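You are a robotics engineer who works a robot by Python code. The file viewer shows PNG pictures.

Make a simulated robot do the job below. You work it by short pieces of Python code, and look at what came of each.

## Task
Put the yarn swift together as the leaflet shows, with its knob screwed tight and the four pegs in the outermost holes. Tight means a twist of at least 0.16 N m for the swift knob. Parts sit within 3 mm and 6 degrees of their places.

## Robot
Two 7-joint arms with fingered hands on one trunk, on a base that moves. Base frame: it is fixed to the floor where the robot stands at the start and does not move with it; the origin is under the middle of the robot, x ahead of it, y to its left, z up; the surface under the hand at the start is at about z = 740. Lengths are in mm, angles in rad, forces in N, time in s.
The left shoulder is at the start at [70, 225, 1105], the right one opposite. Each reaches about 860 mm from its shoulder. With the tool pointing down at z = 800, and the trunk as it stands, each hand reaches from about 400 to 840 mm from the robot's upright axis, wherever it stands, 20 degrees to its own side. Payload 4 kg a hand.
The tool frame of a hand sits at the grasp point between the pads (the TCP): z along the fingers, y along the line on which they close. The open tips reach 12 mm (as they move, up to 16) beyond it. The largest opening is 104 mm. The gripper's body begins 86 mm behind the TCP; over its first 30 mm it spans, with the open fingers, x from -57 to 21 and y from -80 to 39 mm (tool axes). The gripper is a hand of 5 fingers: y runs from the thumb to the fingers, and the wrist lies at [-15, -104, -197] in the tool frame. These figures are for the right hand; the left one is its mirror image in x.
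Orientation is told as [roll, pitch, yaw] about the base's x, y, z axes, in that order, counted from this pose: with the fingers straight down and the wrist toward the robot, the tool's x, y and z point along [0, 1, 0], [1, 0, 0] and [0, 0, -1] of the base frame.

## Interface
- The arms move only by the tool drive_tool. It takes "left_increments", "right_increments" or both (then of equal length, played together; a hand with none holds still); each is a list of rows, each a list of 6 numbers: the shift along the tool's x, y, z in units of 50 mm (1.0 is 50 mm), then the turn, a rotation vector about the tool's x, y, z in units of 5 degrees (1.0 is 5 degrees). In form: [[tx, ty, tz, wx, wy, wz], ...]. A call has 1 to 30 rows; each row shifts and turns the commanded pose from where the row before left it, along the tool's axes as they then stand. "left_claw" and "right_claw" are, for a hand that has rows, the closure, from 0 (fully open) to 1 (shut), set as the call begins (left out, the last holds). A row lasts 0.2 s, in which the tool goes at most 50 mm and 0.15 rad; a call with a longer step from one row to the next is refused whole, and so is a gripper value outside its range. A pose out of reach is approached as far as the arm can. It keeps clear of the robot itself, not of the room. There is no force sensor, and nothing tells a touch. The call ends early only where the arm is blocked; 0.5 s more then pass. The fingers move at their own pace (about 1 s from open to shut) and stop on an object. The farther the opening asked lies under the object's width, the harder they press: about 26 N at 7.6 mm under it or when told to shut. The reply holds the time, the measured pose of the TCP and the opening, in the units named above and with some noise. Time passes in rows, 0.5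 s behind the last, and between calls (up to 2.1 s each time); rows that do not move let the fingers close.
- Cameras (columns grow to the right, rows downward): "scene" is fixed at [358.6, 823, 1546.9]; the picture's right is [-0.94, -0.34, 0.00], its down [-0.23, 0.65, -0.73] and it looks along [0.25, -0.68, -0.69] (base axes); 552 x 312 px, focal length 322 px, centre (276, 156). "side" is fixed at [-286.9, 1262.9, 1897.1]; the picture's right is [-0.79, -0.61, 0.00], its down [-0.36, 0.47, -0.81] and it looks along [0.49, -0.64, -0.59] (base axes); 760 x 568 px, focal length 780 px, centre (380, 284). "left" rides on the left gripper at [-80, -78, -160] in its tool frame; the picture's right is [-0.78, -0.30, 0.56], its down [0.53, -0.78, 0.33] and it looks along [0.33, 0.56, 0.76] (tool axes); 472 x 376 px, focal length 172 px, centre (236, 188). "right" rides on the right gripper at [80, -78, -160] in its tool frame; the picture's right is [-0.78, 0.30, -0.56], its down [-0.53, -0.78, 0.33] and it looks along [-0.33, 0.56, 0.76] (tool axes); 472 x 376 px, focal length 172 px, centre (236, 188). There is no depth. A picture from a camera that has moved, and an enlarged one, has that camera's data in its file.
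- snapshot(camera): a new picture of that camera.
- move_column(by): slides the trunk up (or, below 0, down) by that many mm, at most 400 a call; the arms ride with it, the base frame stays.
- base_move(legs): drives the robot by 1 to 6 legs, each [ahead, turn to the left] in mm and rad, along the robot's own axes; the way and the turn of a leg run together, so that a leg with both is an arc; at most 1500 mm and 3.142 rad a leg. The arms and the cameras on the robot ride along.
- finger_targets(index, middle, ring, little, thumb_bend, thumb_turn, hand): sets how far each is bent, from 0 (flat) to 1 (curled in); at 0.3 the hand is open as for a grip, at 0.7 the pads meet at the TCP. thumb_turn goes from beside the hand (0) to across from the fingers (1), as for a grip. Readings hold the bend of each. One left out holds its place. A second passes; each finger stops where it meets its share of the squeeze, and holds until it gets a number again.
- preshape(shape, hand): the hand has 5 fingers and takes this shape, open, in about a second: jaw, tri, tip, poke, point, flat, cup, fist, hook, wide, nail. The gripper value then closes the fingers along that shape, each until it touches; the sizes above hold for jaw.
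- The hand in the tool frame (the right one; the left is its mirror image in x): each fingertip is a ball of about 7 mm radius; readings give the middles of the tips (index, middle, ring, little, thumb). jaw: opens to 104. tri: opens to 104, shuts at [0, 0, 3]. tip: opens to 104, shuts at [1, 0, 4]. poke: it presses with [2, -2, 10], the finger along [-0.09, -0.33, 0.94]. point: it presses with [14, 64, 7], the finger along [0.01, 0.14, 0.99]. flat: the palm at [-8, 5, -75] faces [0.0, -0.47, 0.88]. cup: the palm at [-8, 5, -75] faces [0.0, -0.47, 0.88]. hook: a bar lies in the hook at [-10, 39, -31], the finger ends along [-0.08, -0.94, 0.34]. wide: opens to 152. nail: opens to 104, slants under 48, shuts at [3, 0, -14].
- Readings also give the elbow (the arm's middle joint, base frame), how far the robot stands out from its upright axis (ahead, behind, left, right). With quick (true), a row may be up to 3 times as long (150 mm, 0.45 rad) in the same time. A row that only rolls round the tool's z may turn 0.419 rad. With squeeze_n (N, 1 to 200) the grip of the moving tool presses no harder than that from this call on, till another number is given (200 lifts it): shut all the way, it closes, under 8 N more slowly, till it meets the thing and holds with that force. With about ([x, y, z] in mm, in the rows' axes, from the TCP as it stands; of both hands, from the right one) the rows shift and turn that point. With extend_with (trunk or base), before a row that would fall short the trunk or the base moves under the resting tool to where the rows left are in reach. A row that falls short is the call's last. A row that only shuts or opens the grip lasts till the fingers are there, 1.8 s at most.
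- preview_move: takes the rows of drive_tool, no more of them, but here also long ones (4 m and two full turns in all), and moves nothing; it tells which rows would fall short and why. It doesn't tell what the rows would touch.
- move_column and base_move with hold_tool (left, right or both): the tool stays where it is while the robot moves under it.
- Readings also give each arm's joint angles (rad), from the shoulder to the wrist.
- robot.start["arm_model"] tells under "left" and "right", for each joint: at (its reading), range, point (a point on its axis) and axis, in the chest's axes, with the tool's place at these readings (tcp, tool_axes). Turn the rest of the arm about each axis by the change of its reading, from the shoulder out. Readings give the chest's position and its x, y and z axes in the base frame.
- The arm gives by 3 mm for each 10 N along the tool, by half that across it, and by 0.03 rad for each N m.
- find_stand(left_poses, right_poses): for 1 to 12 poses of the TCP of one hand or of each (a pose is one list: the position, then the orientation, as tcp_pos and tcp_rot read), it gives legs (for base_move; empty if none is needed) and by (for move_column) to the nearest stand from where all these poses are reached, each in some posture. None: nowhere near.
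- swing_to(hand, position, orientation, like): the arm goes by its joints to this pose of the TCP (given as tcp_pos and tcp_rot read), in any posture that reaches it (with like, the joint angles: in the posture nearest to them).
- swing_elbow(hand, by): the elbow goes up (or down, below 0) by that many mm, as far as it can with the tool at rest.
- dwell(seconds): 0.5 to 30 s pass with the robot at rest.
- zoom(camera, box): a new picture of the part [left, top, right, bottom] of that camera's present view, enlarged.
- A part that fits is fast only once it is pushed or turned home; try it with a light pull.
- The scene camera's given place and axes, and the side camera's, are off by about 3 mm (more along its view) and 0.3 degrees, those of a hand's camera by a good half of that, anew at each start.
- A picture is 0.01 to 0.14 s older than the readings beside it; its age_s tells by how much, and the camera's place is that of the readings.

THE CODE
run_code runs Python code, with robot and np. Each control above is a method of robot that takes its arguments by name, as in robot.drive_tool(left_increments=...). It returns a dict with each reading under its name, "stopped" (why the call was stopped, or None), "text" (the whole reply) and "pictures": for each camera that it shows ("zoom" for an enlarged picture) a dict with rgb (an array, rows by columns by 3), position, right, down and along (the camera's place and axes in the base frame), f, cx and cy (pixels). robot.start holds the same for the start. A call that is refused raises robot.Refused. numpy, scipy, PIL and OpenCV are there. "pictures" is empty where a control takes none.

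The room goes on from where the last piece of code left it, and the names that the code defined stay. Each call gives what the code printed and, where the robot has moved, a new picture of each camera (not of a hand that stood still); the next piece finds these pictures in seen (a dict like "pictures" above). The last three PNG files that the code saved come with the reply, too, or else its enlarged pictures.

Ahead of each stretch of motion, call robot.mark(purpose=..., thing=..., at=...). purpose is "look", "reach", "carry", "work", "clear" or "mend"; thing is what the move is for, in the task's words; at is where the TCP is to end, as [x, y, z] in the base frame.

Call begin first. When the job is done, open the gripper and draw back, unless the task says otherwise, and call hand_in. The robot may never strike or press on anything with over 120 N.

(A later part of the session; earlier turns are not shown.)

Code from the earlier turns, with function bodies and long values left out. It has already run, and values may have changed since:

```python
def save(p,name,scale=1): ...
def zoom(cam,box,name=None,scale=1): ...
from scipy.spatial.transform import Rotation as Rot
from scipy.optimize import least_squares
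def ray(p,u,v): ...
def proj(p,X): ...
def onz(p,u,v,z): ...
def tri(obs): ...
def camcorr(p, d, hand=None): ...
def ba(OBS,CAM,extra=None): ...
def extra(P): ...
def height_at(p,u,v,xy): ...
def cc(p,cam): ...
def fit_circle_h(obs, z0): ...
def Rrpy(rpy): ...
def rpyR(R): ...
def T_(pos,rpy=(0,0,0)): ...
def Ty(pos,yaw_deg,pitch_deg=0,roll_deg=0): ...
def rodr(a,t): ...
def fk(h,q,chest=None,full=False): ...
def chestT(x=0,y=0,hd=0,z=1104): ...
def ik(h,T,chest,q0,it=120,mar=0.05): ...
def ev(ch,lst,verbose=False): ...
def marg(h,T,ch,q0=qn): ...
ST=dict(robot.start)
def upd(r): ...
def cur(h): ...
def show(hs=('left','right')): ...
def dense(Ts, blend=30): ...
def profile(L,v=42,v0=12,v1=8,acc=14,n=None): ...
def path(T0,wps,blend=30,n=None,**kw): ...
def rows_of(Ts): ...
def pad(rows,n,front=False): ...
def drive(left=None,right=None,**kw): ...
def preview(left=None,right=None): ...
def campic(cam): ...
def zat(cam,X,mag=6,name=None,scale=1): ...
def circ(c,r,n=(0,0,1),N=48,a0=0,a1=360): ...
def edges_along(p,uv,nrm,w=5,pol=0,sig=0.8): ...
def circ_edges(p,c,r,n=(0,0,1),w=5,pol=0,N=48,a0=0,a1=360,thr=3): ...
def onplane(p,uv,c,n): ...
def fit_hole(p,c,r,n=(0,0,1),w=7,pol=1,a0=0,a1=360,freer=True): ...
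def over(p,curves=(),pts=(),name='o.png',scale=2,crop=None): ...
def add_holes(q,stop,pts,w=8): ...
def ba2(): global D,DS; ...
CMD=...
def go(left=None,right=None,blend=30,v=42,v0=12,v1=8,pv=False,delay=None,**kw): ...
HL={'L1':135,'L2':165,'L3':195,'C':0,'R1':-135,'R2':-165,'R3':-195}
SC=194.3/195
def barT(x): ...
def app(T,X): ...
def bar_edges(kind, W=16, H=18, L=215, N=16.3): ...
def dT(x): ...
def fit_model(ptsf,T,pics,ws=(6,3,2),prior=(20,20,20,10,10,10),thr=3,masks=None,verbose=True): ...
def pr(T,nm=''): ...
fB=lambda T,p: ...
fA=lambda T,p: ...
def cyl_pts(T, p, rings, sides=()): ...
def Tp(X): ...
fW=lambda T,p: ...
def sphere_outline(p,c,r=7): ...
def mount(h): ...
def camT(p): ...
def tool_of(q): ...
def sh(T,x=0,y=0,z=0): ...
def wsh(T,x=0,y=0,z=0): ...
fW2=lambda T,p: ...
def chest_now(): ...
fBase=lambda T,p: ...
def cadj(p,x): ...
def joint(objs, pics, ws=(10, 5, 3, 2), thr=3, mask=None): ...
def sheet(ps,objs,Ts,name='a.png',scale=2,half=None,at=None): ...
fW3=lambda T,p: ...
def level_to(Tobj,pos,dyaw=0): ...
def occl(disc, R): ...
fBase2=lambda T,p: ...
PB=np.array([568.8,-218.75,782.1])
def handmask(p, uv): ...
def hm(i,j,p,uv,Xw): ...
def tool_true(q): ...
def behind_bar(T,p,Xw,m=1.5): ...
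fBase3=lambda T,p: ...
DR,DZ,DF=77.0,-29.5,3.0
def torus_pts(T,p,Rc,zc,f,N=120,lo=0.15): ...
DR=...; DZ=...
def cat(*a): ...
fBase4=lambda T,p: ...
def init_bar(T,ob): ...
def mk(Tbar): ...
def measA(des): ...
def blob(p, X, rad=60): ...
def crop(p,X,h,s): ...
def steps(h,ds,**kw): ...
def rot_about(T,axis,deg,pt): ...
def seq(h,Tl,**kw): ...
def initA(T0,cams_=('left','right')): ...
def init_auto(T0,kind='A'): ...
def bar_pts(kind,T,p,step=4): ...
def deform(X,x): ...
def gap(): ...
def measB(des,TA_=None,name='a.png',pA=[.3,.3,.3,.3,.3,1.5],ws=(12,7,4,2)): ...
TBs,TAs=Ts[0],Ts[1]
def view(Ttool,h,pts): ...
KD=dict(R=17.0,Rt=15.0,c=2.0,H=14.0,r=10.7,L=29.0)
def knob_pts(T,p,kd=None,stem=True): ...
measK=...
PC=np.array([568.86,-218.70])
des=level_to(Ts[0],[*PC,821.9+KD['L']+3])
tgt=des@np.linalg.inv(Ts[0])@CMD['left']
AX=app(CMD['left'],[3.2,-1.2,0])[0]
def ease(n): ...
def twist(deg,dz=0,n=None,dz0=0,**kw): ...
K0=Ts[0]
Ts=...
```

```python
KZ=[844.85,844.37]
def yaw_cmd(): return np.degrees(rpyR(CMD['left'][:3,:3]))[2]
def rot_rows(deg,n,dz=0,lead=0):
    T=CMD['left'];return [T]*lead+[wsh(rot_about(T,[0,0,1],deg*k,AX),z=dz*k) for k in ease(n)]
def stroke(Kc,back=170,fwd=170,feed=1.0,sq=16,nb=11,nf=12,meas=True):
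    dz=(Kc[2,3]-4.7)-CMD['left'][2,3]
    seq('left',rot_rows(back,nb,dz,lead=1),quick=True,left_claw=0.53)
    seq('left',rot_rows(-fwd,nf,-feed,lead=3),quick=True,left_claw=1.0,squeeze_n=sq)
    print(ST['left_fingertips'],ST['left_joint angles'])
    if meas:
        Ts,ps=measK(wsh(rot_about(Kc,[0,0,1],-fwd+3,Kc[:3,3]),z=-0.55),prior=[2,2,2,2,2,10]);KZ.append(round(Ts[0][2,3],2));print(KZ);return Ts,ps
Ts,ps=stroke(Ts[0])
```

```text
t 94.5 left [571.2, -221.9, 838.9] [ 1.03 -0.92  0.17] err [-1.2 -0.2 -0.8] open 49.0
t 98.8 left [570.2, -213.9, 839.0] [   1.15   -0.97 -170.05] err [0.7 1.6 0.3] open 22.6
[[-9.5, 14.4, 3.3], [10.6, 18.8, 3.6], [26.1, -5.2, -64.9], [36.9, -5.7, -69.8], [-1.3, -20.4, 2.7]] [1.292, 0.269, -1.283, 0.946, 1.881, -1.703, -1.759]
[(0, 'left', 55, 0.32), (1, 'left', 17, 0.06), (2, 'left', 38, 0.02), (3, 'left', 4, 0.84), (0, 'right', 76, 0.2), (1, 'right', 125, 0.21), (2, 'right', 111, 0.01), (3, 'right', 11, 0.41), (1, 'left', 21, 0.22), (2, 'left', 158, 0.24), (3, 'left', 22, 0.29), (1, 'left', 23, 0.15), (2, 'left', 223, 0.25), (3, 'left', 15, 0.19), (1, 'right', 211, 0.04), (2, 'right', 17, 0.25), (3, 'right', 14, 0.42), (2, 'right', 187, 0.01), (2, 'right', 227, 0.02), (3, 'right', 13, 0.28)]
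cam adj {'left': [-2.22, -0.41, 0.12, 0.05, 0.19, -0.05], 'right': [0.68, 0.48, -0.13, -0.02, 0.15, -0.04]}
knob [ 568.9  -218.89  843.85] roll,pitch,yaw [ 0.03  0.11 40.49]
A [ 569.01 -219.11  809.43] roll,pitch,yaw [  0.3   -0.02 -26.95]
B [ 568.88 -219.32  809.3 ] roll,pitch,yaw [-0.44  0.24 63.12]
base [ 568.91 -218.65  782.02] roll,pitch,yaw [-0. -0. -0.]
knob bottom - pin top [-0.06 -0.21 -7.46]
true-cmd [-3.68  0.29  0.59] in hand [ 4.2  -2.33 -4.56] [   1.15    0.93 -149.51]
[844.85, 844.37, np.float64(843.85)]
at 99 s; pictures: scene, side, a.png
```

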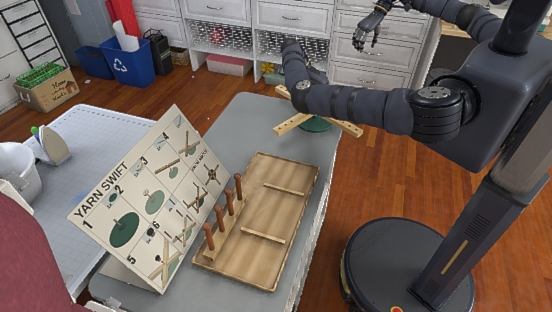

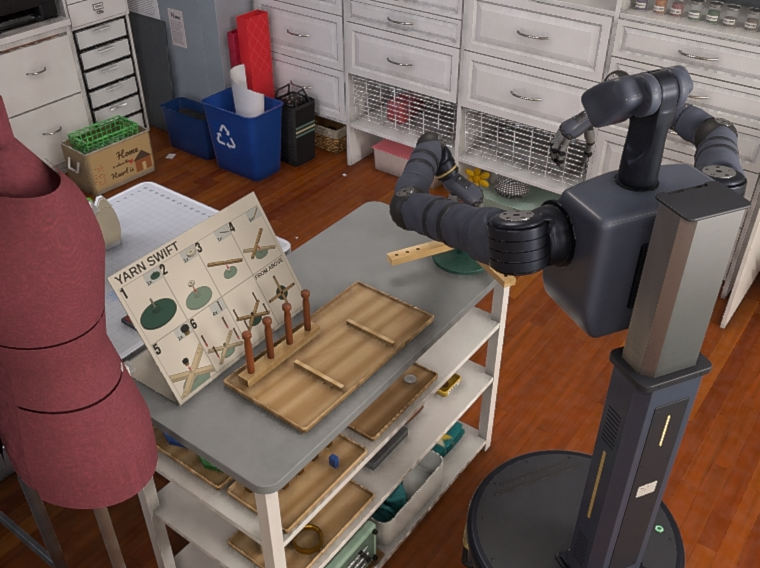

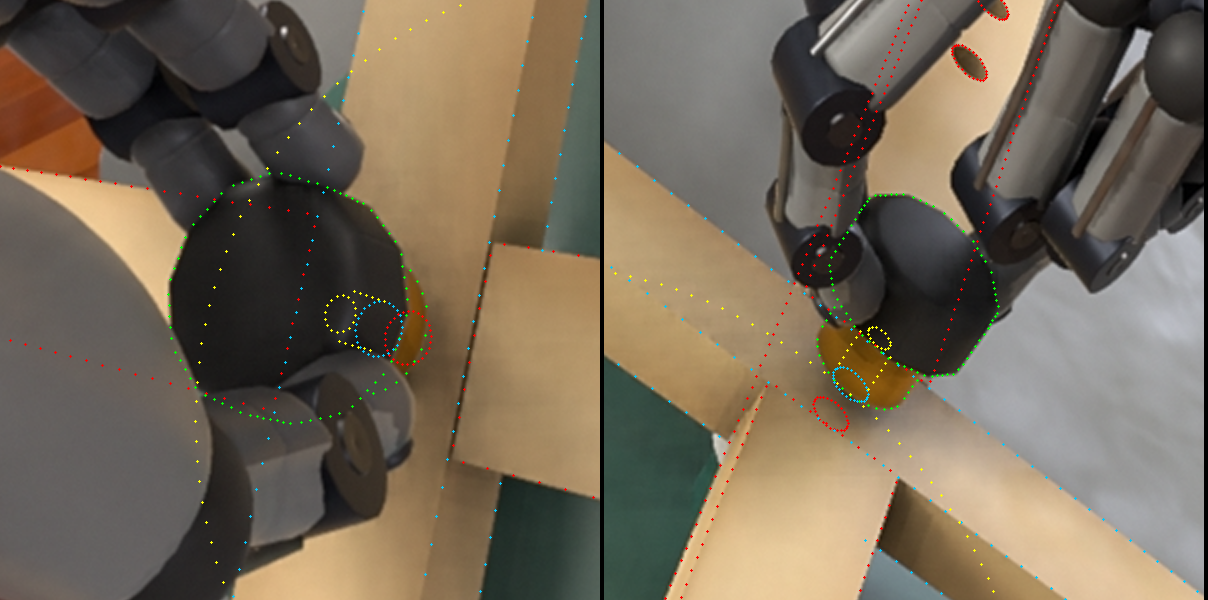

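```python
import io,contextlib
def stroke(Kc,back,fwd,feed=1.0,sq=16,nb=12,nf=13,shift=None):
    dz=(Kc[2,3]-4.7)-CMD['left'][2,3]
    Tl=rot_rows(back,nb,dz,lead=1)
    if shift is not None: Tl=[sh(T,*(np.array(shift)*min(1,max(0,(i-1)/6)))) for i,T in enumerate(Tl)]
    T1=Tl[-1];Tf=[wsh(rot_about(T1,[0,0,1],-fwd*k,AX),z=-feed*k) for k in ease(nf)]
    pv=robot.preview_move(left_increments=rows_of([CMD['left']]+Tl+Tf))['text']
    if 'every row is in reach' not in pv: print(pv);return None
    with contextlib.redirect_stdout(io.StringIO()):
        seq('left',Tl,quick=True,left_claw=0.53)
        seq('left',[T1]*3+Tf,quick=True,left_claw=1.0,squeeze_n=sq)
        Ts,ps=measK(wsh(rot_about(Kc,[0,0,1],-fwd+6,Kc[:3,3]),z=-0.55),prior=[2,2,2,2,2,10])
    KZ.append(round(float(Ts[0][2,3]),2))
    G=np.linalg.inv(tool_true(ps[0]))@Ts[0]
    print('t',ST['t'],'stopped',ST['stopped'],'knob',Ts[0][:3,3],'A yaw',round(Rot.from_matrix(Ts[1][:3,:3]).as_euler('yxz',degrees=True)[2],2),'base',Ts[3][:3,3],'in hand',G[:3,3],'yaw err',round(np.degrees(ST['left_tcp_rot'][2])-yaw_cmd(),2),'q',np.array(ST['left_joint angles']))
    return Ts,ps
o=stroke(Ts[0],170,190,shift=(2.5,0,0))
if o:
    Ts,ps=o
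    for k in range(2):
        if KZ[-2]-KZ[-1]<0.4: break
        o=stroke(Ts[0],190,190)
        if not o: break
        Ts,ps=o
print(KZ)
```

```text
t 107.4 stopped None knob [ 568.84 -218.91  843.23] A yaw -26.85 base [ 568.91 -218.67  782.09] in hand [ 0.23 -1.93 -4.91] yaw err 0.38 q [ 1.36  0.13 -1.41  0.73  1.89 -1.87 -2.13]
t 116.3 stopped None knob [ 569.   -218.84  842.66] A yaw -26.85 base [ 568.96 -218.67  782.14] in hand [ 0.3  -3.27 -5.39] yaw err 0.03 q [ 1.38  0.13 -1.46  0.73  1.94 -1.84 -2.13]
t 125.7 stopped None knob [ 568.94 -218.89  842.04] A yaw -26.84 base [ 568.93 -218.7   782.17] in hand [ 0.01 -3.22 -5.51] yaw err 0.26 q [ 1.39  0.13 -1.5   0.73  1.98 -1.83 -2.15]
[844.85, 844.37, np.float64(843.85), 843.23, 842.66, 842.04]
at 126 s; pictures: scene, left, side, a.png
```

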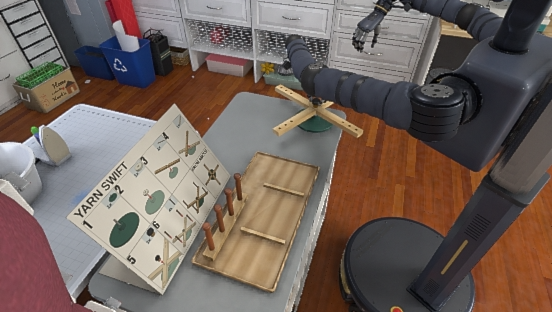

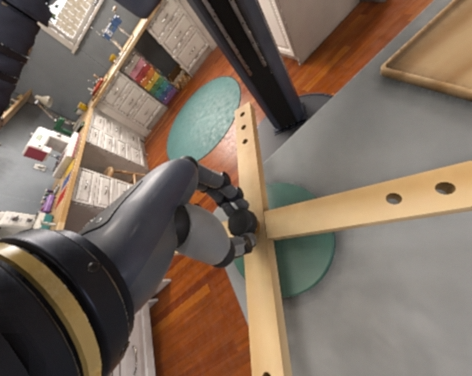

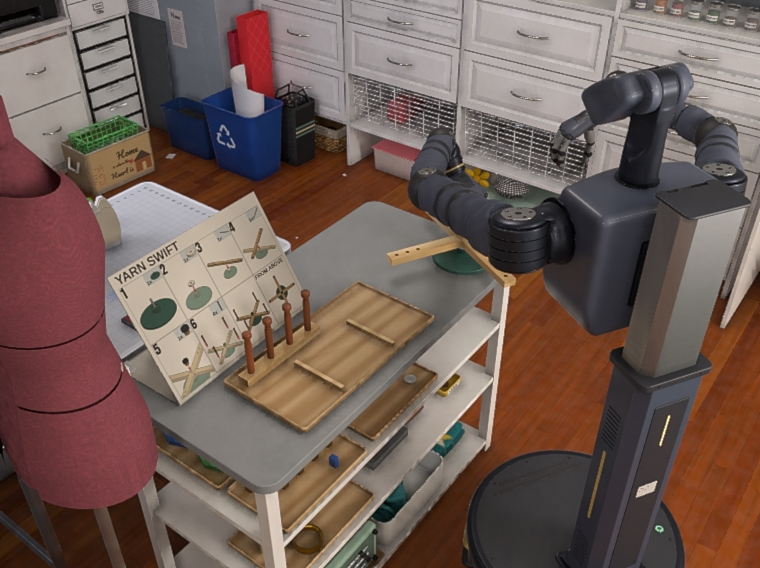

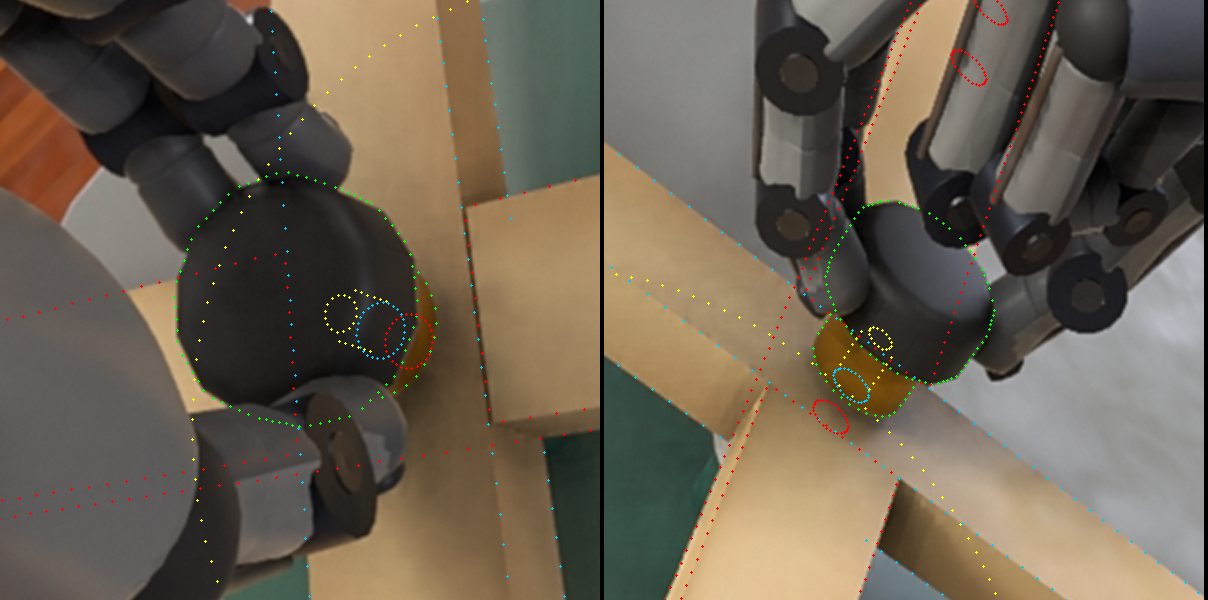

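```python
def yawof(T): return Rot.from_matrix(T[:3,:3]).as_euler('yxz',degrees=True)[2]
for k in range(4):
    y0=yawof(TAs)
    o=stroke(Ts[0],190,190)
    if not o: break
    Ts,ps=o
    if KZ[-2]-KZ[-1]<0.45 or abs(yawof(TAs)-y0)>0.8 or ST['stopped']: break
print(KZ,ST['left_fingertips'])
```

```text
t 135.1 stopped None knob [ 569.02 -218.91  841.36] A yaw -26.89 base [ 568.98 -218.64  782.15] in hand [ 0.77 -2.5  -5.26] yaw err 0.2 q [ 1.44  0.13 -1.62  0.73  2.09 -1.79 -2.16]
t 144.4 stopped None knob [ 568.9  -219.01  840.63] A yaw -26.85 base [ 568.93 -218.72  782.11] in hand [ 0.53 -2.95 -5.65] yaw err 0.43 q [ 1.43  0.13 -1.61  0.73  2.07 -1.79 -2.16]
t 153.4 stopped None knob [ 568.91 -218.95  840.1 ] A yaw -26.87 base [ 568.95 -218.72  782.08] in hand [ 0.71 -3.21 -6.4 ] yaw err 0.95 q [ 1.44  0.14 -1.62  0.74  2.09 -1.78 -2.15]
t 162.7 stopped None knob [ 565.67 -220.35  840.05] A yaw -27.66 base [ 569.01 -218.92  782.13] in hand [ 0.53 -5.64 -9.07] yaw err -0.02 q [ 1.42  0.13 -1.61  0.75  2.08 -1.78 -2.15]
[844.85, 844.37, np.float64(843.85), 843.23, 842.66, 842.04, 841.36, 840.63, 840.1, 840.05] [[-10.5, 11.1, 5.0], [8.1, 3.2, 2.8], [24.8, -4.8, -65.5], [36.7, -5.1, -70.5], [-14.9, 5.8, -4.1]]
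at 163 s; pictures: scene, left, side, a.png
```

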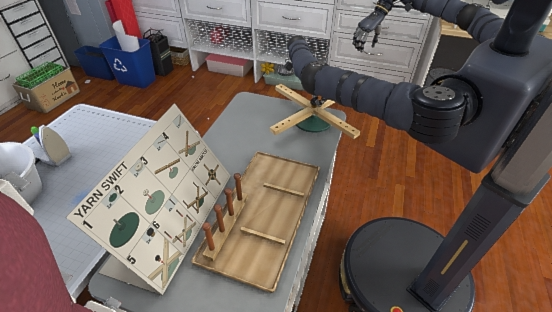

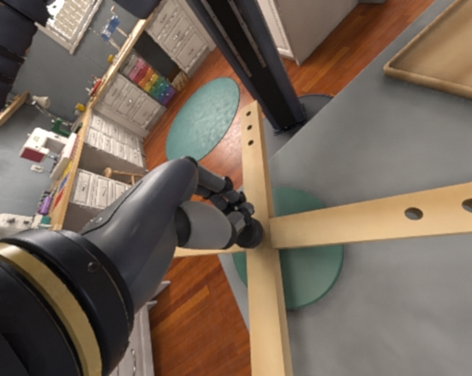

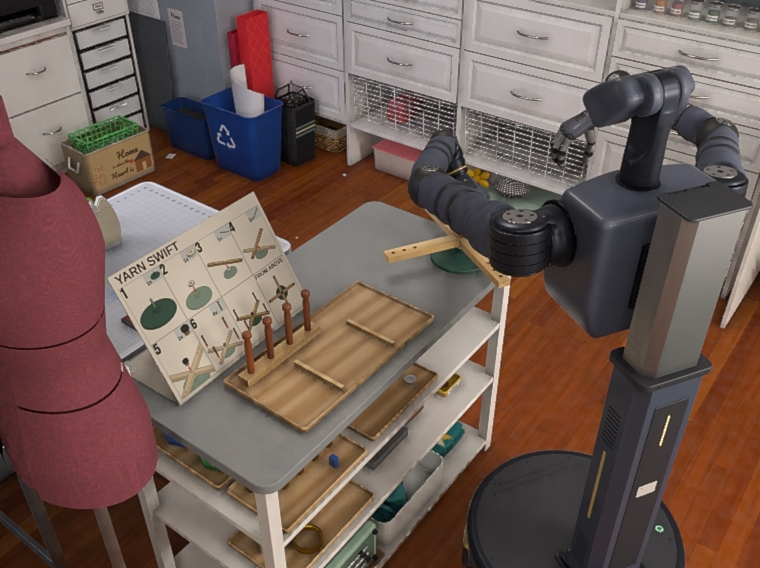

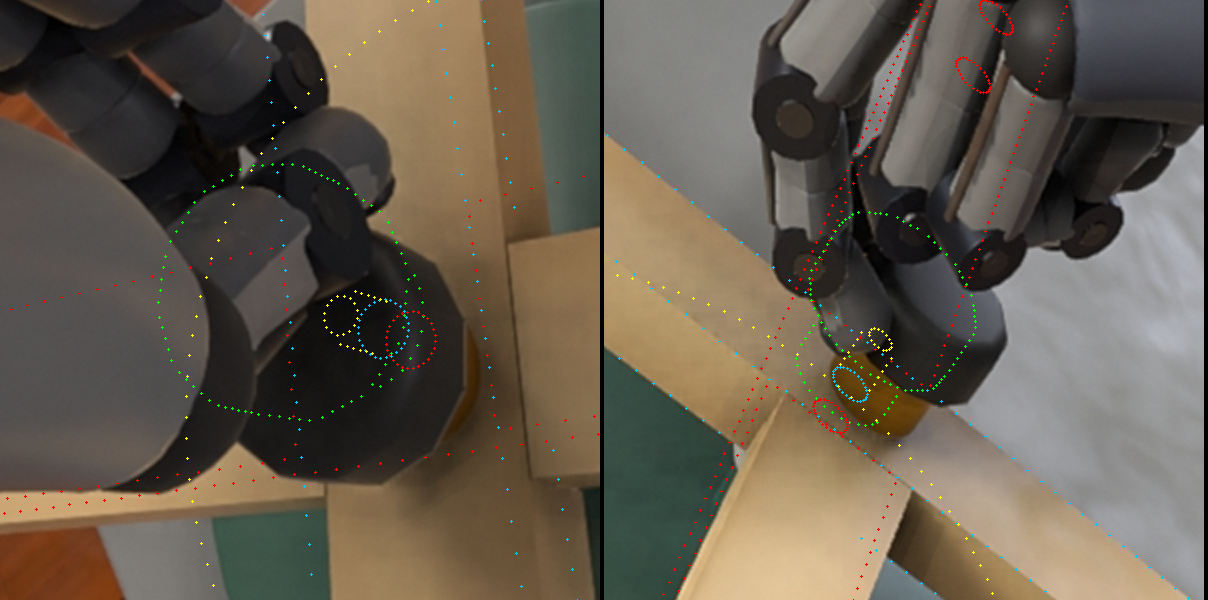

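```python
print(ST['left_tcp_pos'],np.degrees(ST['left_tcp_rot']),CMD['left'][:3,3],np.degrees(rpyR(CMD['left'][:3,:3])))
ra=zat('right',PB+[0,0,30],2.6);sa=zat('scene',PB+[0,0,30],5);la=zat('left',PB+[0,0,30],1.2)
over(ra,[np.array([app(T,[0,y,0])[0] for y in HL.values()]) for T in(TAs,TBs)],name='a.png');over(sa,[np.array([app(T,[0,y,0])[0] for y in HL.values()]) for T in(TAs,TBs)],name='b.png')
```

```text
[563.1, -216.6, 832.9] [  1.15  -0.92 169.88] [ 570.16 -217.59  834.4 ] [  0.96  -0.75 169.91]
at 163 s; pictures: a.png, b.png
```

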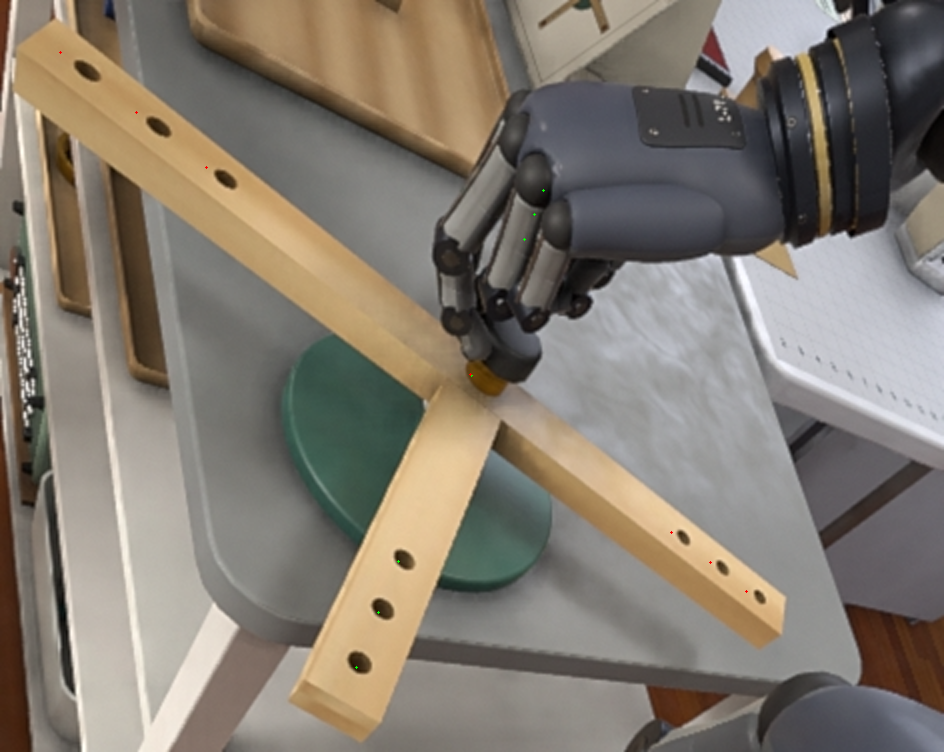

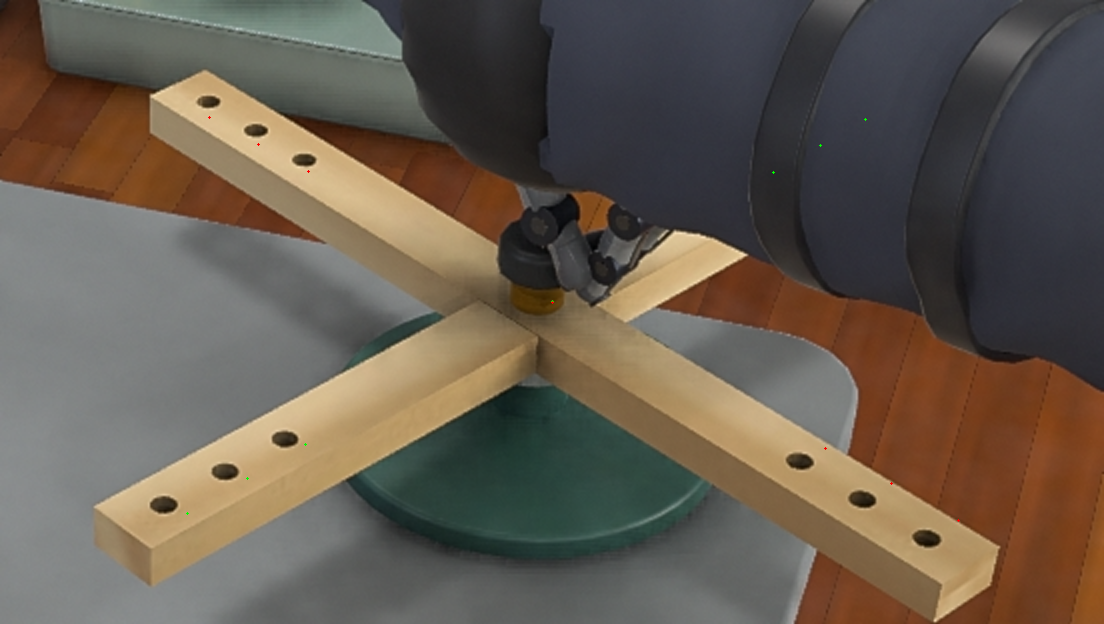

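```python
def swT(x): return barT(x)
RB=np.eye(4);RB[:3,:3]=Rot.from_euler('z',90,degrees=True).as_matrix()
ob=[(ra,'B','L3',(87,70)),(ra,'B','L2',(159,126)),(ra,'B','L1',(225,178)),(ra,'B','R1',(683,537)),(ra,'B','R3',(760,596)),(ra,'A','R1',(404,559)),(ra,'A','R3',(360,662)),
(sa,'B','R3',(208,101)),(sa,'B','R1',(304,159)),(sa,'B','L1',(799,461)),(sa,'B','L3',(927,538)),(sa,'A','L1',(285,438)),(sa,'A','L3',(164,504))]
s=least_squares(lambda x:np.concatenate([proj(p,app(swT(x)@(RB if k=='B' else np.eye(4)),[0,HL[n]*SC,0]))-np.array(uv)/2 for p,k,n,uv in ob]),[575,-219,809.3,0,0,-28]);print(s.x,np.abs(s.fun).max())
TA1=swT(s.x);TB1=TA1@RB
fDisc=lambda T,p:torus_pts(T,p,DR,DZ,DF)
def m(i,j,p,uv,Xw):
    ok=hm(i,j,p,uv,Xw)
    if i==2: ok&=~(behind_bar(TA1,p,Xw)|behind_bar(TB1,p,Xw))
    else: ok&=np.linalg.norm(Xw[:,:2]-TA1[:2,3],axis=1)>30
    return ok
objs=[(fA,TA1,[2,2,2,2,2,2]),(fB,TB1,[2,2,2,2,2,2]),(fDisc,Tp(TA1[:3,3]-[0,0,27.2]),[3,3,2,2,2,.01])]
Tt,ps=joint(objs,[ra,sa,la],ws=(8,5,3,2),mask=m)
for T,n in zip(Tt,'ABD'):pr(T,n)
print(tool_true(ps[2])[:3,3])
sheet(ps,objs,Tt,scale=1)
```

```text
[ 575.12 -219.09  808.68   -0.03   -0.13  -29.08] 1.0981540623919273
[(0, 'right', 310, 0.32), (1, 'right', 456, 0.24), (2, 'right', 20, 0.26), (0, 'scene', 275, 0.21), (1, 'scene', 459, 0.24), (2, 'scene', 13, 0.17), (0, 'left', 105, 0.19), (1, 'left', 282, 0.27), (2, 'left', 26, 0.26)]
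cam adj {'left': [-3.92, 0.17, 1.09, -0.09, -0.08, 0.12], 'right': [-0.56, 2.15, 0.24, -0.12, 0.05, 0.03], 'scene': [0.09, -0.07, -0.01, -0.0, -0.0, 0.0]}
A [ 574.64 -217.74  808.66] roll,pitch,yaw [  0.48   0.1  -29.11]
B [ 574.53 -218.34  808.63] roll,pitch,yaw [ 0.04 -0.02 60.95]
D [ 575.09 -217.15  780.61] roll,pitch,yaw [-0.64 -0.2  -0.  ]
[ 559.03 -218.07  833.6 ]
at 163 s; pictures: a.png
```

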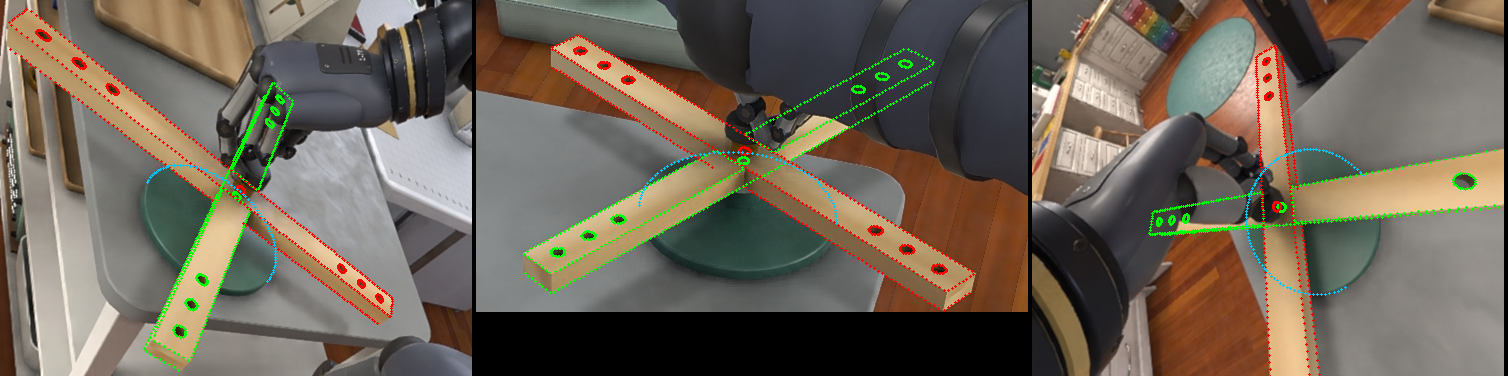

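```python
robot.mark(purpose='mend',thing='swift knob',at=[575,-218,860])
steps('left',[(-4,0.5,0.8),(-4,0.5,3.5),(0,0,8),(0,0,10)])
TAs,TBs=Tt[0],Tt[1]
PC=np.array([574.7,-217.9]);PB=np.array([*PC,782.1])
tgt=Ty([*(PC+[2.2,0.6]),862],-100);tgt=sh(tgt,-0.7,1.8,0)
Tl=path(CMD['left'],[tgt],v=75,v0=20,v1=15,acc=40)[1:]
seq('left',Tl,quick=True,left_claw=0.5)
print(ST['left_fingertips'])
best=None
Ts,ps=measK(barT([*PC,840.1,0,0,0]),prior=[1,1,1,.5,.5,15],pA=[1,1,1,.5,.5,3],extra_=('scene',))
```

```text
t 164.0 left [562.4, -216.3, 853.8] [  0.92  -0.8  170.23] err [ 0.2  0.3 -2.9] open 0.0
t 166.4 left [574.7, -217.9, 858.5] [ -0.11   0.   -99.75] err [-1.2  1.1 -3.5] open 50.8
[[-8.7, 33.3, 3.7], [9.1, 33.7, 3.8], [25.6, -7.3, -55.2], [36.9, -7.9, -62.4], [0.0, -33.6, 2.9]]
[(0, 'left', 70, 0.46), (1, 'left', 49, 0.11), (2, 'left', 31, 0.19), (3, 'left', 21, 0.24), (0, 'right', 84, 0.26), (1, 'right', 153, 0.17), (2, 'right', 104, 0.01), (3, 'right', 9, 0.38), (1, 'left', 202, 0.29), (2, 'left', 75, 0.22), (3, 'left', 25, 0.25), (1, 'left', 211, 0.28), (2, 'left', 176, 0.04), (3, 'left', 34, 0.19), (1, 'right', 213, 0.07), (2, 'right', 20, 0.24), (3, 'right', 14, 0.33), (2, 'right', 185, 0.02), (2, 'right', 226, 0.01), (3, 'right', 13, 0.3), (1, 'scene', 206, 0.16), (2, 'scene', 134, 0.04), (3, 'scene', 3, 0.35)]
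cam adj {'left': [-2.53, -2.01, -0.23, 0.05, 0.14, -0.06], 'right': [-1.19, 2.71, 0.48, -0.13, 0.08, -0.01], 'scene': [0.06, -0.11, 0.09, -0.01, -0.0, 0.0]}
knob [ 574.75 -217.66  839.82] roll,pitch,yaw [-0.1   0.08  5.69]
A [ 574.21 -217.66  809.35] roll,pitch,yaw [  0.26  -0.04 -29.24]
B [ 574.33 -217.86  809.17] roll,pitch,yaw [-0.05  0.09 60.88]
base [ 574.76 -217.74  781.8 ] roll,pitch,yaw [-0.  0. -0.]
knob bottom - pin top [  0.05   0.13 -11.27]
true-cmd [-3.43 -1.85 -2.93] in hand [ 1.76 -3.46 19.26] [ -0.22   0.02 105.49]
at 166 s; pictures: scene, left, side, a.png
```

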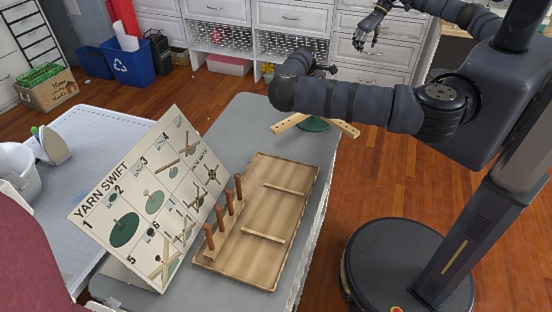

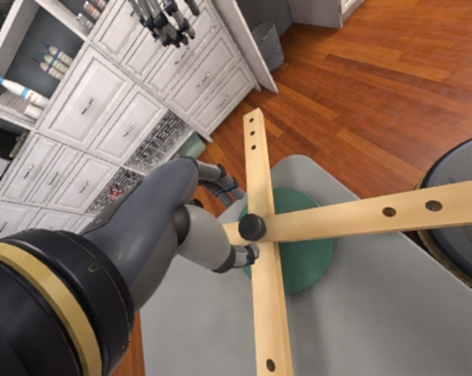

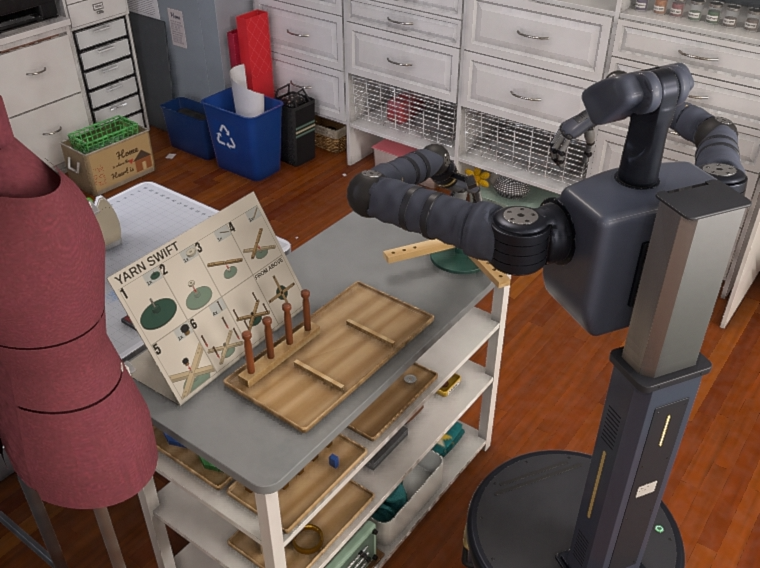

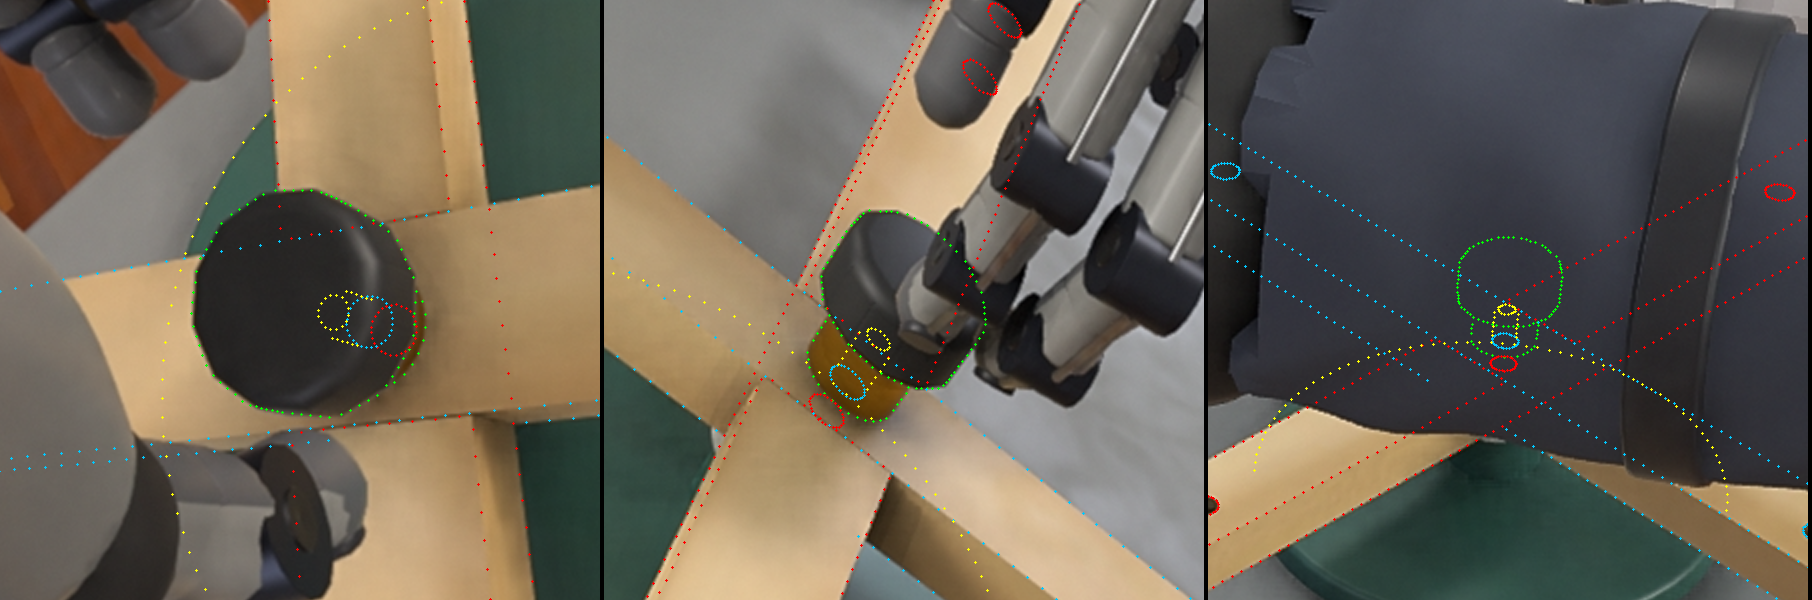

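```python
robot.mark(purpose='work',thing='swift knob',at=[575,-218,835])
K1=Ts[0]
go(left=[sh(CMD['left'],1.0,-1.1,24)],v=10,v0=6,v1=4)
r=drive(left=[[0]*6]*3,left_claw=1.0,squeeze_n=200)
print('gripped: yaw err',np.degrees(ST['left_tcp_rot'][2])-yaw_cmd(),ST['left_fingertips'],ST['left_tcp_pos'])
with contextlib.redirect_stdout(io.StringIO()): Ts,ps=measK(K1,prior=[1,1,1,.5,.5,8])
pr(Ts[0],'knob');print('A yaw',yawof(TAs),'tool yaw by camera',np.degrees(rpyR(tool_true(ps[0])[:3,:3]))[2]-yaw_cmd())
AX=app(CMD['left'],[0.8,-1.5,0])[0]
seq('left',rot_rows(-12,4)+[rot_rows(-12,4)[-1]])
print('twisted: yaw err',np.degrees(ST['left_tcp_rot'][2])-yaw_cmd(),ST['left_fingertips'])
with contextlib.redirect_stdout(io.StringIO()): Ts,ps=measK(Ts[0],prior=[1,1,1,.5,.5,8])
pr(Ts[0],'knob');pr(Ts[3],'base');print('A yaw',yawof(TAs),'tool yaw by camera',np.degrees(rpyR(tool_true(ps[0])[:3,:3]))[2]-yaw_cmd())
```

```text
t 167.4 left [575.6, -218.1, 834.9] [ -0.23   0.11 -99.87] err [-1.5 -0.1 -3.1] open 50.8 q [ 1.53  0.62 -1.79  1.57  1.78 -0.72 -0.39]
gripped: yaw err 0.1334563086974896 [[-9.4, 16.8, 3.7], [9.0, 19.5, 3.8], [24.3, -6.3, -63.7], [37.6, -6.1, -68.7], [-0.1, -20.3, 2.7]] [575.9, -217.4, 833.9]
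knob [ 574.76 -217.61  840.15] roll,pitch,yaw [-0.02  0.05  6.98]
A yaw -29.242109749689824 tool yaw by camera 0.11346530311793401
t 170.9 left [576.8, -218.0, 834.6] [  -0.29    0.17 -111.44] err [-0.  -0.2 -3.4] open 19.9
twisted: yaw err 0.5597088470548357 [[-7.8, 18.4, 4.7], [9.6, 16.6, 2.8], [24.7, -3.4, -66.1], [37.4, -6.7, -70.9], [-3.4, -19.9, 2.8]]
knob [ 574.72 -217.79  840.18] roll,pitch,yaw [-0.11  0.24  9.71]
base [ 574.74 -217.66  782.06] roll,pitch,yaw [-0.  0. -0.]
A yaw -29.251595205103865 tool yaw by camera 0.6272735319833345
at 171 s; pictures: scene, left, side, a.png
```

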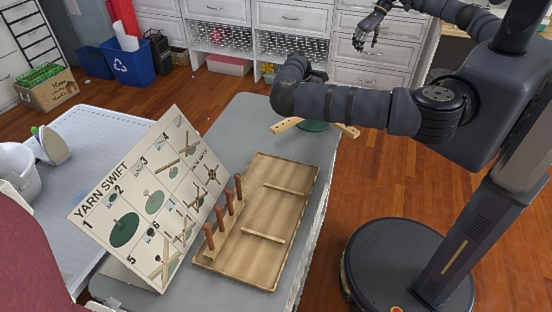

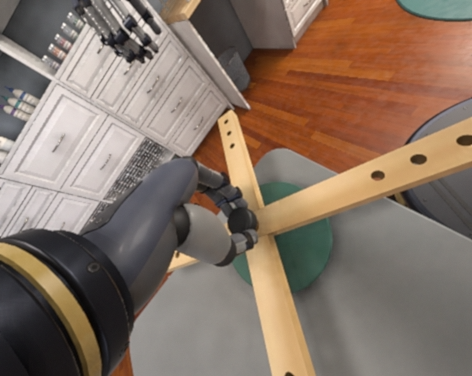

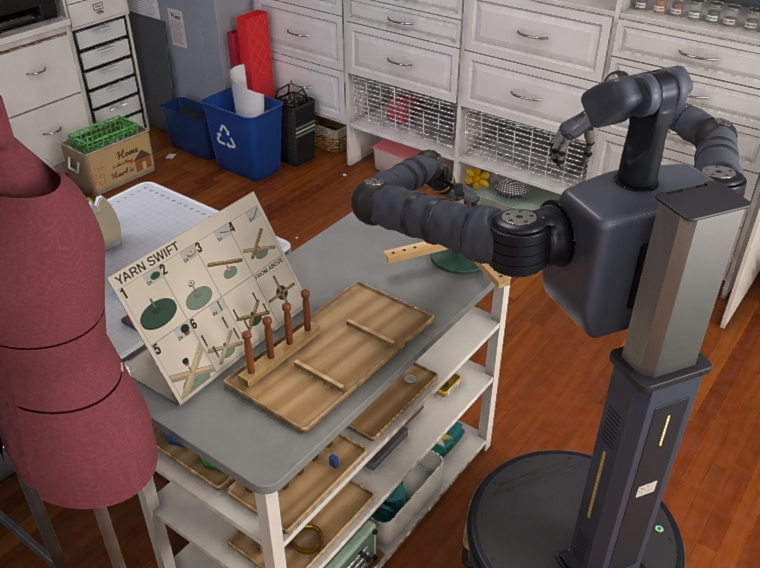

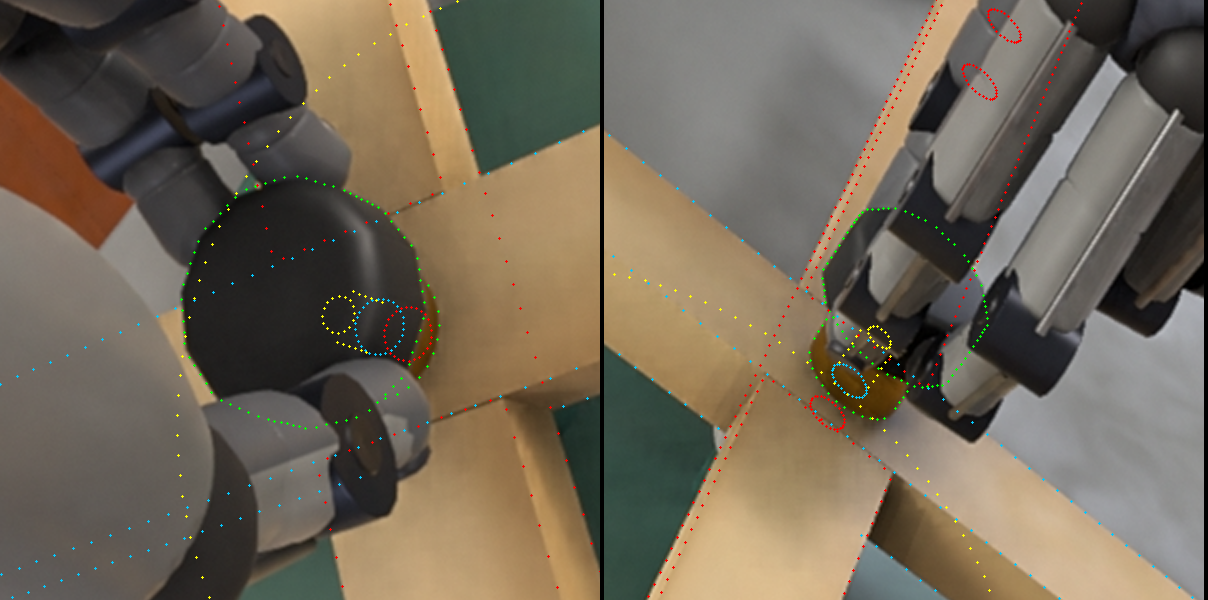

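```python
seq('left',rot_rows(-7,3)+[rot_rows(-7,3)[-1]])
e1=np.degrees(ST['left_tcp_rot'][2])-yaw_cmd();print('twisted: yaw err',e1,ST['left_fingertips'])
with contextlib.redirect_stdout(io.StringIO()): Ts,ps=measK(Ts[0],prior=[1,1,1,.5,.5,8])
c1=np.degrees(rpyR(tool_true(ps[0])[:3,:3]))[2]-yaw_cmd();pr(Ts[0],'knob');print('A yaw',yawof(TAs),'tool yaw by camera',c1)
robot.mark(purpose='clear',thing='swift knob',at=[577,-218,835])
r=drive(left=[[0]*6],left_claw=0.5)
e2=np.degrees(ST['left_tcp_rot'][2])-yaw_cmd();print('released: yaw err',e2,'torque about',np.radians(e1-e2)/0.03)
with contextlib.redirect_stdout(io.StringIO()): Ts,ps=measK(Ts[0],prior=[1,1,1,.5,.5,8])
c2=np.degrees(rpyR(tool_true(ps[0])[:3,:3]))[2]-yaw_cmd();pr(Ts[0],'knob');pr(Ts[3],'base');print('A yaw',yawof(TAs),'tool yaw by camera',c2,'torque about',np.radians(c1-c2)/0.03)
TKs=Ts[0]
```

```text
t 172.2 left [576.4, -218.0, 834.6] [  -0.17    0.4  -118.2 ] err [-0.3 -0.4 -3.4] open 20.4
twisted: yaw err 0.7988068645111355 [[-6.7, 17.5, 3.9], [8.7, 17.6, 3.7], [24.7, -3.4, -66.1], [37.4, -6.7, -70.9], [-3.4, -19.9, 2.8]]
knob [ 574.76 -218.01  840.05] roll,pitch,yaw [-0.19  0.13 35.42]
A yaw -29.21786661583797 tool yaw by camera 0.9455167335000425
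released: yaw err 0.2258490693803168 torque about 0.3333333333333307
knob [ 574.88 -218.06  839.95] roll,pitch,yaw [ 0.09  0.03 36.27]
base [ 574.77 -217.69  782.02] roll,pitch,yaw [-0.  0. -0.]
A yaw -29.23634311308954 tool yaw by camera 0.23133343029702758 torque about 0.41549500345538587
at 174 s; pictures: scene, left, side, a.png
```

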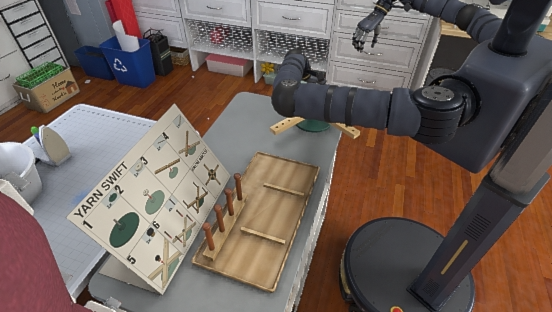

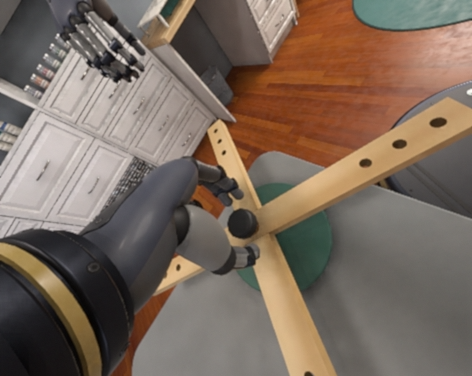

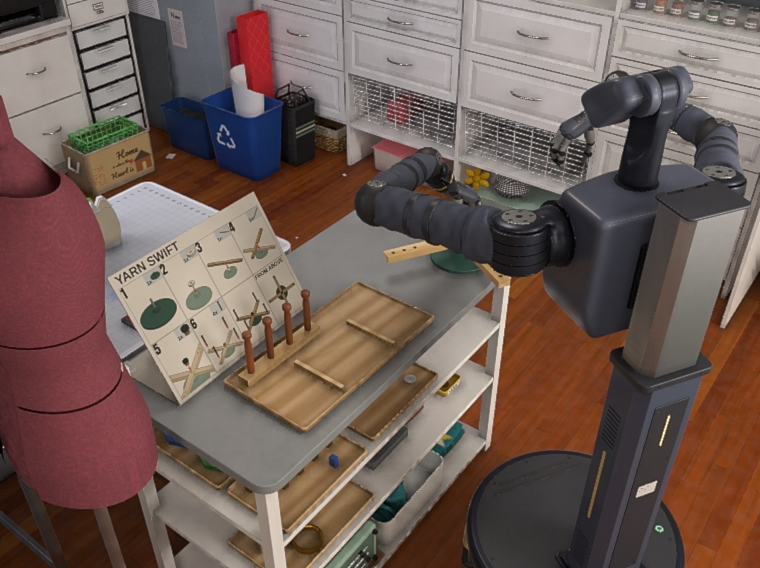

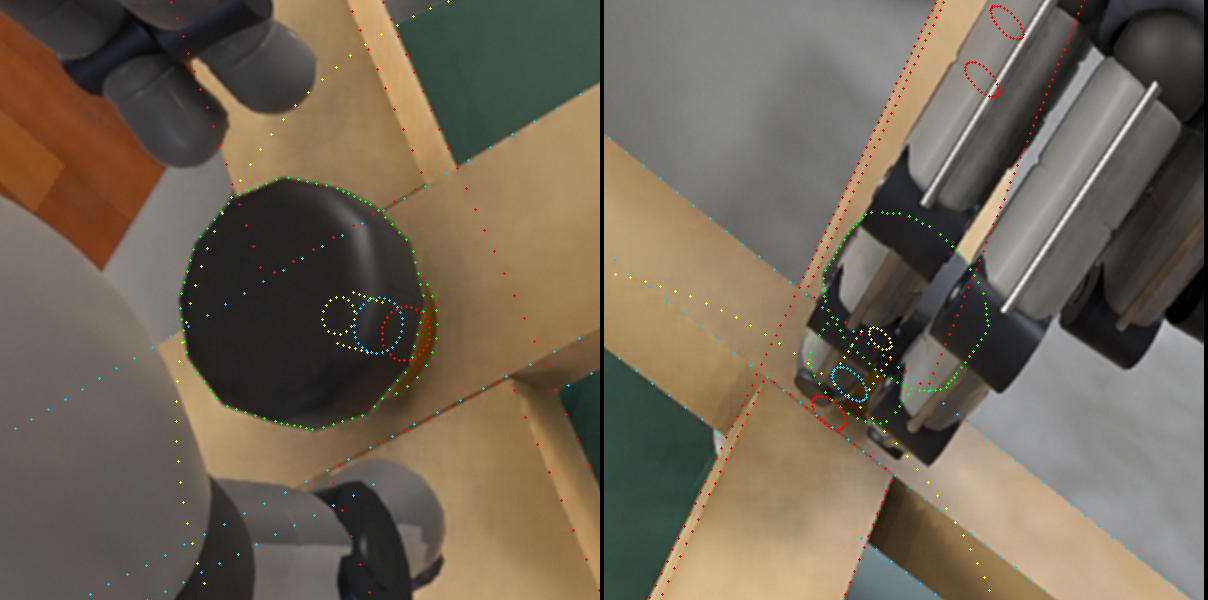

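```python
PZ=np.array([0,15,30,45,60,70,78,84,87.5,90,93,97,101,105,108]);PR=np.array([7.7,7.7,7.7,7.7,7.7,7.6,7.2,6.6,6.3,7.5,9.6,10.4,10.4,9.3,6.5])
def rev_pts(T,p,zs,rs,step=2.5,zmin=-1e9,zmax=1e9):
    o=(np.linalg.inv(T)@np.r_[p['position'],1])[:3];az=np.arctan2(o[1],o[0]);rho=np.hypot(o[0],o[1]);X=[];Tg=[]
    zz=np.arange(max(zs[0],zmin)+0.5,min(zs[-1],zmax),step)
    def pt(z,sg):
        r=np.interp(z,zs,rs);k=(np.interp(z+1.2,zs,rs)-np.interp(z-1.2,zs,rs))/2.4
        c=(r+k*(o[2]-z))/rho
        if abs(c)>0.9:return None
        a=az+sg*np.arccos(c);return np.array([r*np.cos(a),r*np.sin(a),z]),np.array([k*np.cos(a),k*np.sin(a),1])
    for z in zz:
        for sg in(-1,1):
            q=pt(z,sg)
            if q: X.append(q[0]);Tg.append(q[1]/np.linalg.norm(q[1]))
    return np.array(X),np.array(Tg)
def fPeg0(T,p): return cat(rev_pts(T,p,PZ,PR,zmax=76),rev_pts(T,p,PZ,PR,step=1.0,zmin=93),cyl_pts(T,p,[(PR[0],0,'near')]))
robot.mark(purpose='reach',thing='peg 1',at=[676,451,833])
W_=[wsh(CMD['left'],z=85),Ty([640,120,945],-62),Ty([677,451,950],-25),Ty([677.5,451,915],-25)]
pvr=robot.preview_move(left_increments=rows_of(path(CMD['left'],W_,blend=[40,100,25],v=46)))['text'];print(pvr)
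if 'every row is in reach' in pvr:
    go(left=W_,blend=[40,100,25],v=46,left_claw=0.57)
    print(ST['left_elbow'])
    PG=[np.array([675.5,450.3,767.5]),np.array([675.2,390.6,767.5]),np.array([674.9,330.9,767.5]),np.array([674.6,271.2,767.5])]
    a=zat('left',PG[0]+[0,0,60],3.5);b=zat('scene',PG[0]+[0,0,55],4);c=zat('side',PG[0]+[0,0,55],6)
    sheet([a,b,c],[(fPeg0,)]*4,[Tp(x) for x in PG],scale=1)
```

```text
every row is in reach
left fingertips at the last pose, as now bent (base frame): [[701.0, 430.0, 912.0], [708.0, 446.0, 913.0], [678.0, 477.0, 974.0], [684.0, 487.0, 980.0], [643.0, 465.0, 914.0]]
t 178.5 left [674.2, 450.1, 917.2] [  0.23   0.29 -24.87] err [-3.3 -0.9  2.2] open 44.4 q [ 1.8   2.04 -1.69  1.53  1.74 -1.07 -0.47]
[276.4, 493.6, 1090.4]
at 178 s; pictures: scene, left, side, a.png
```

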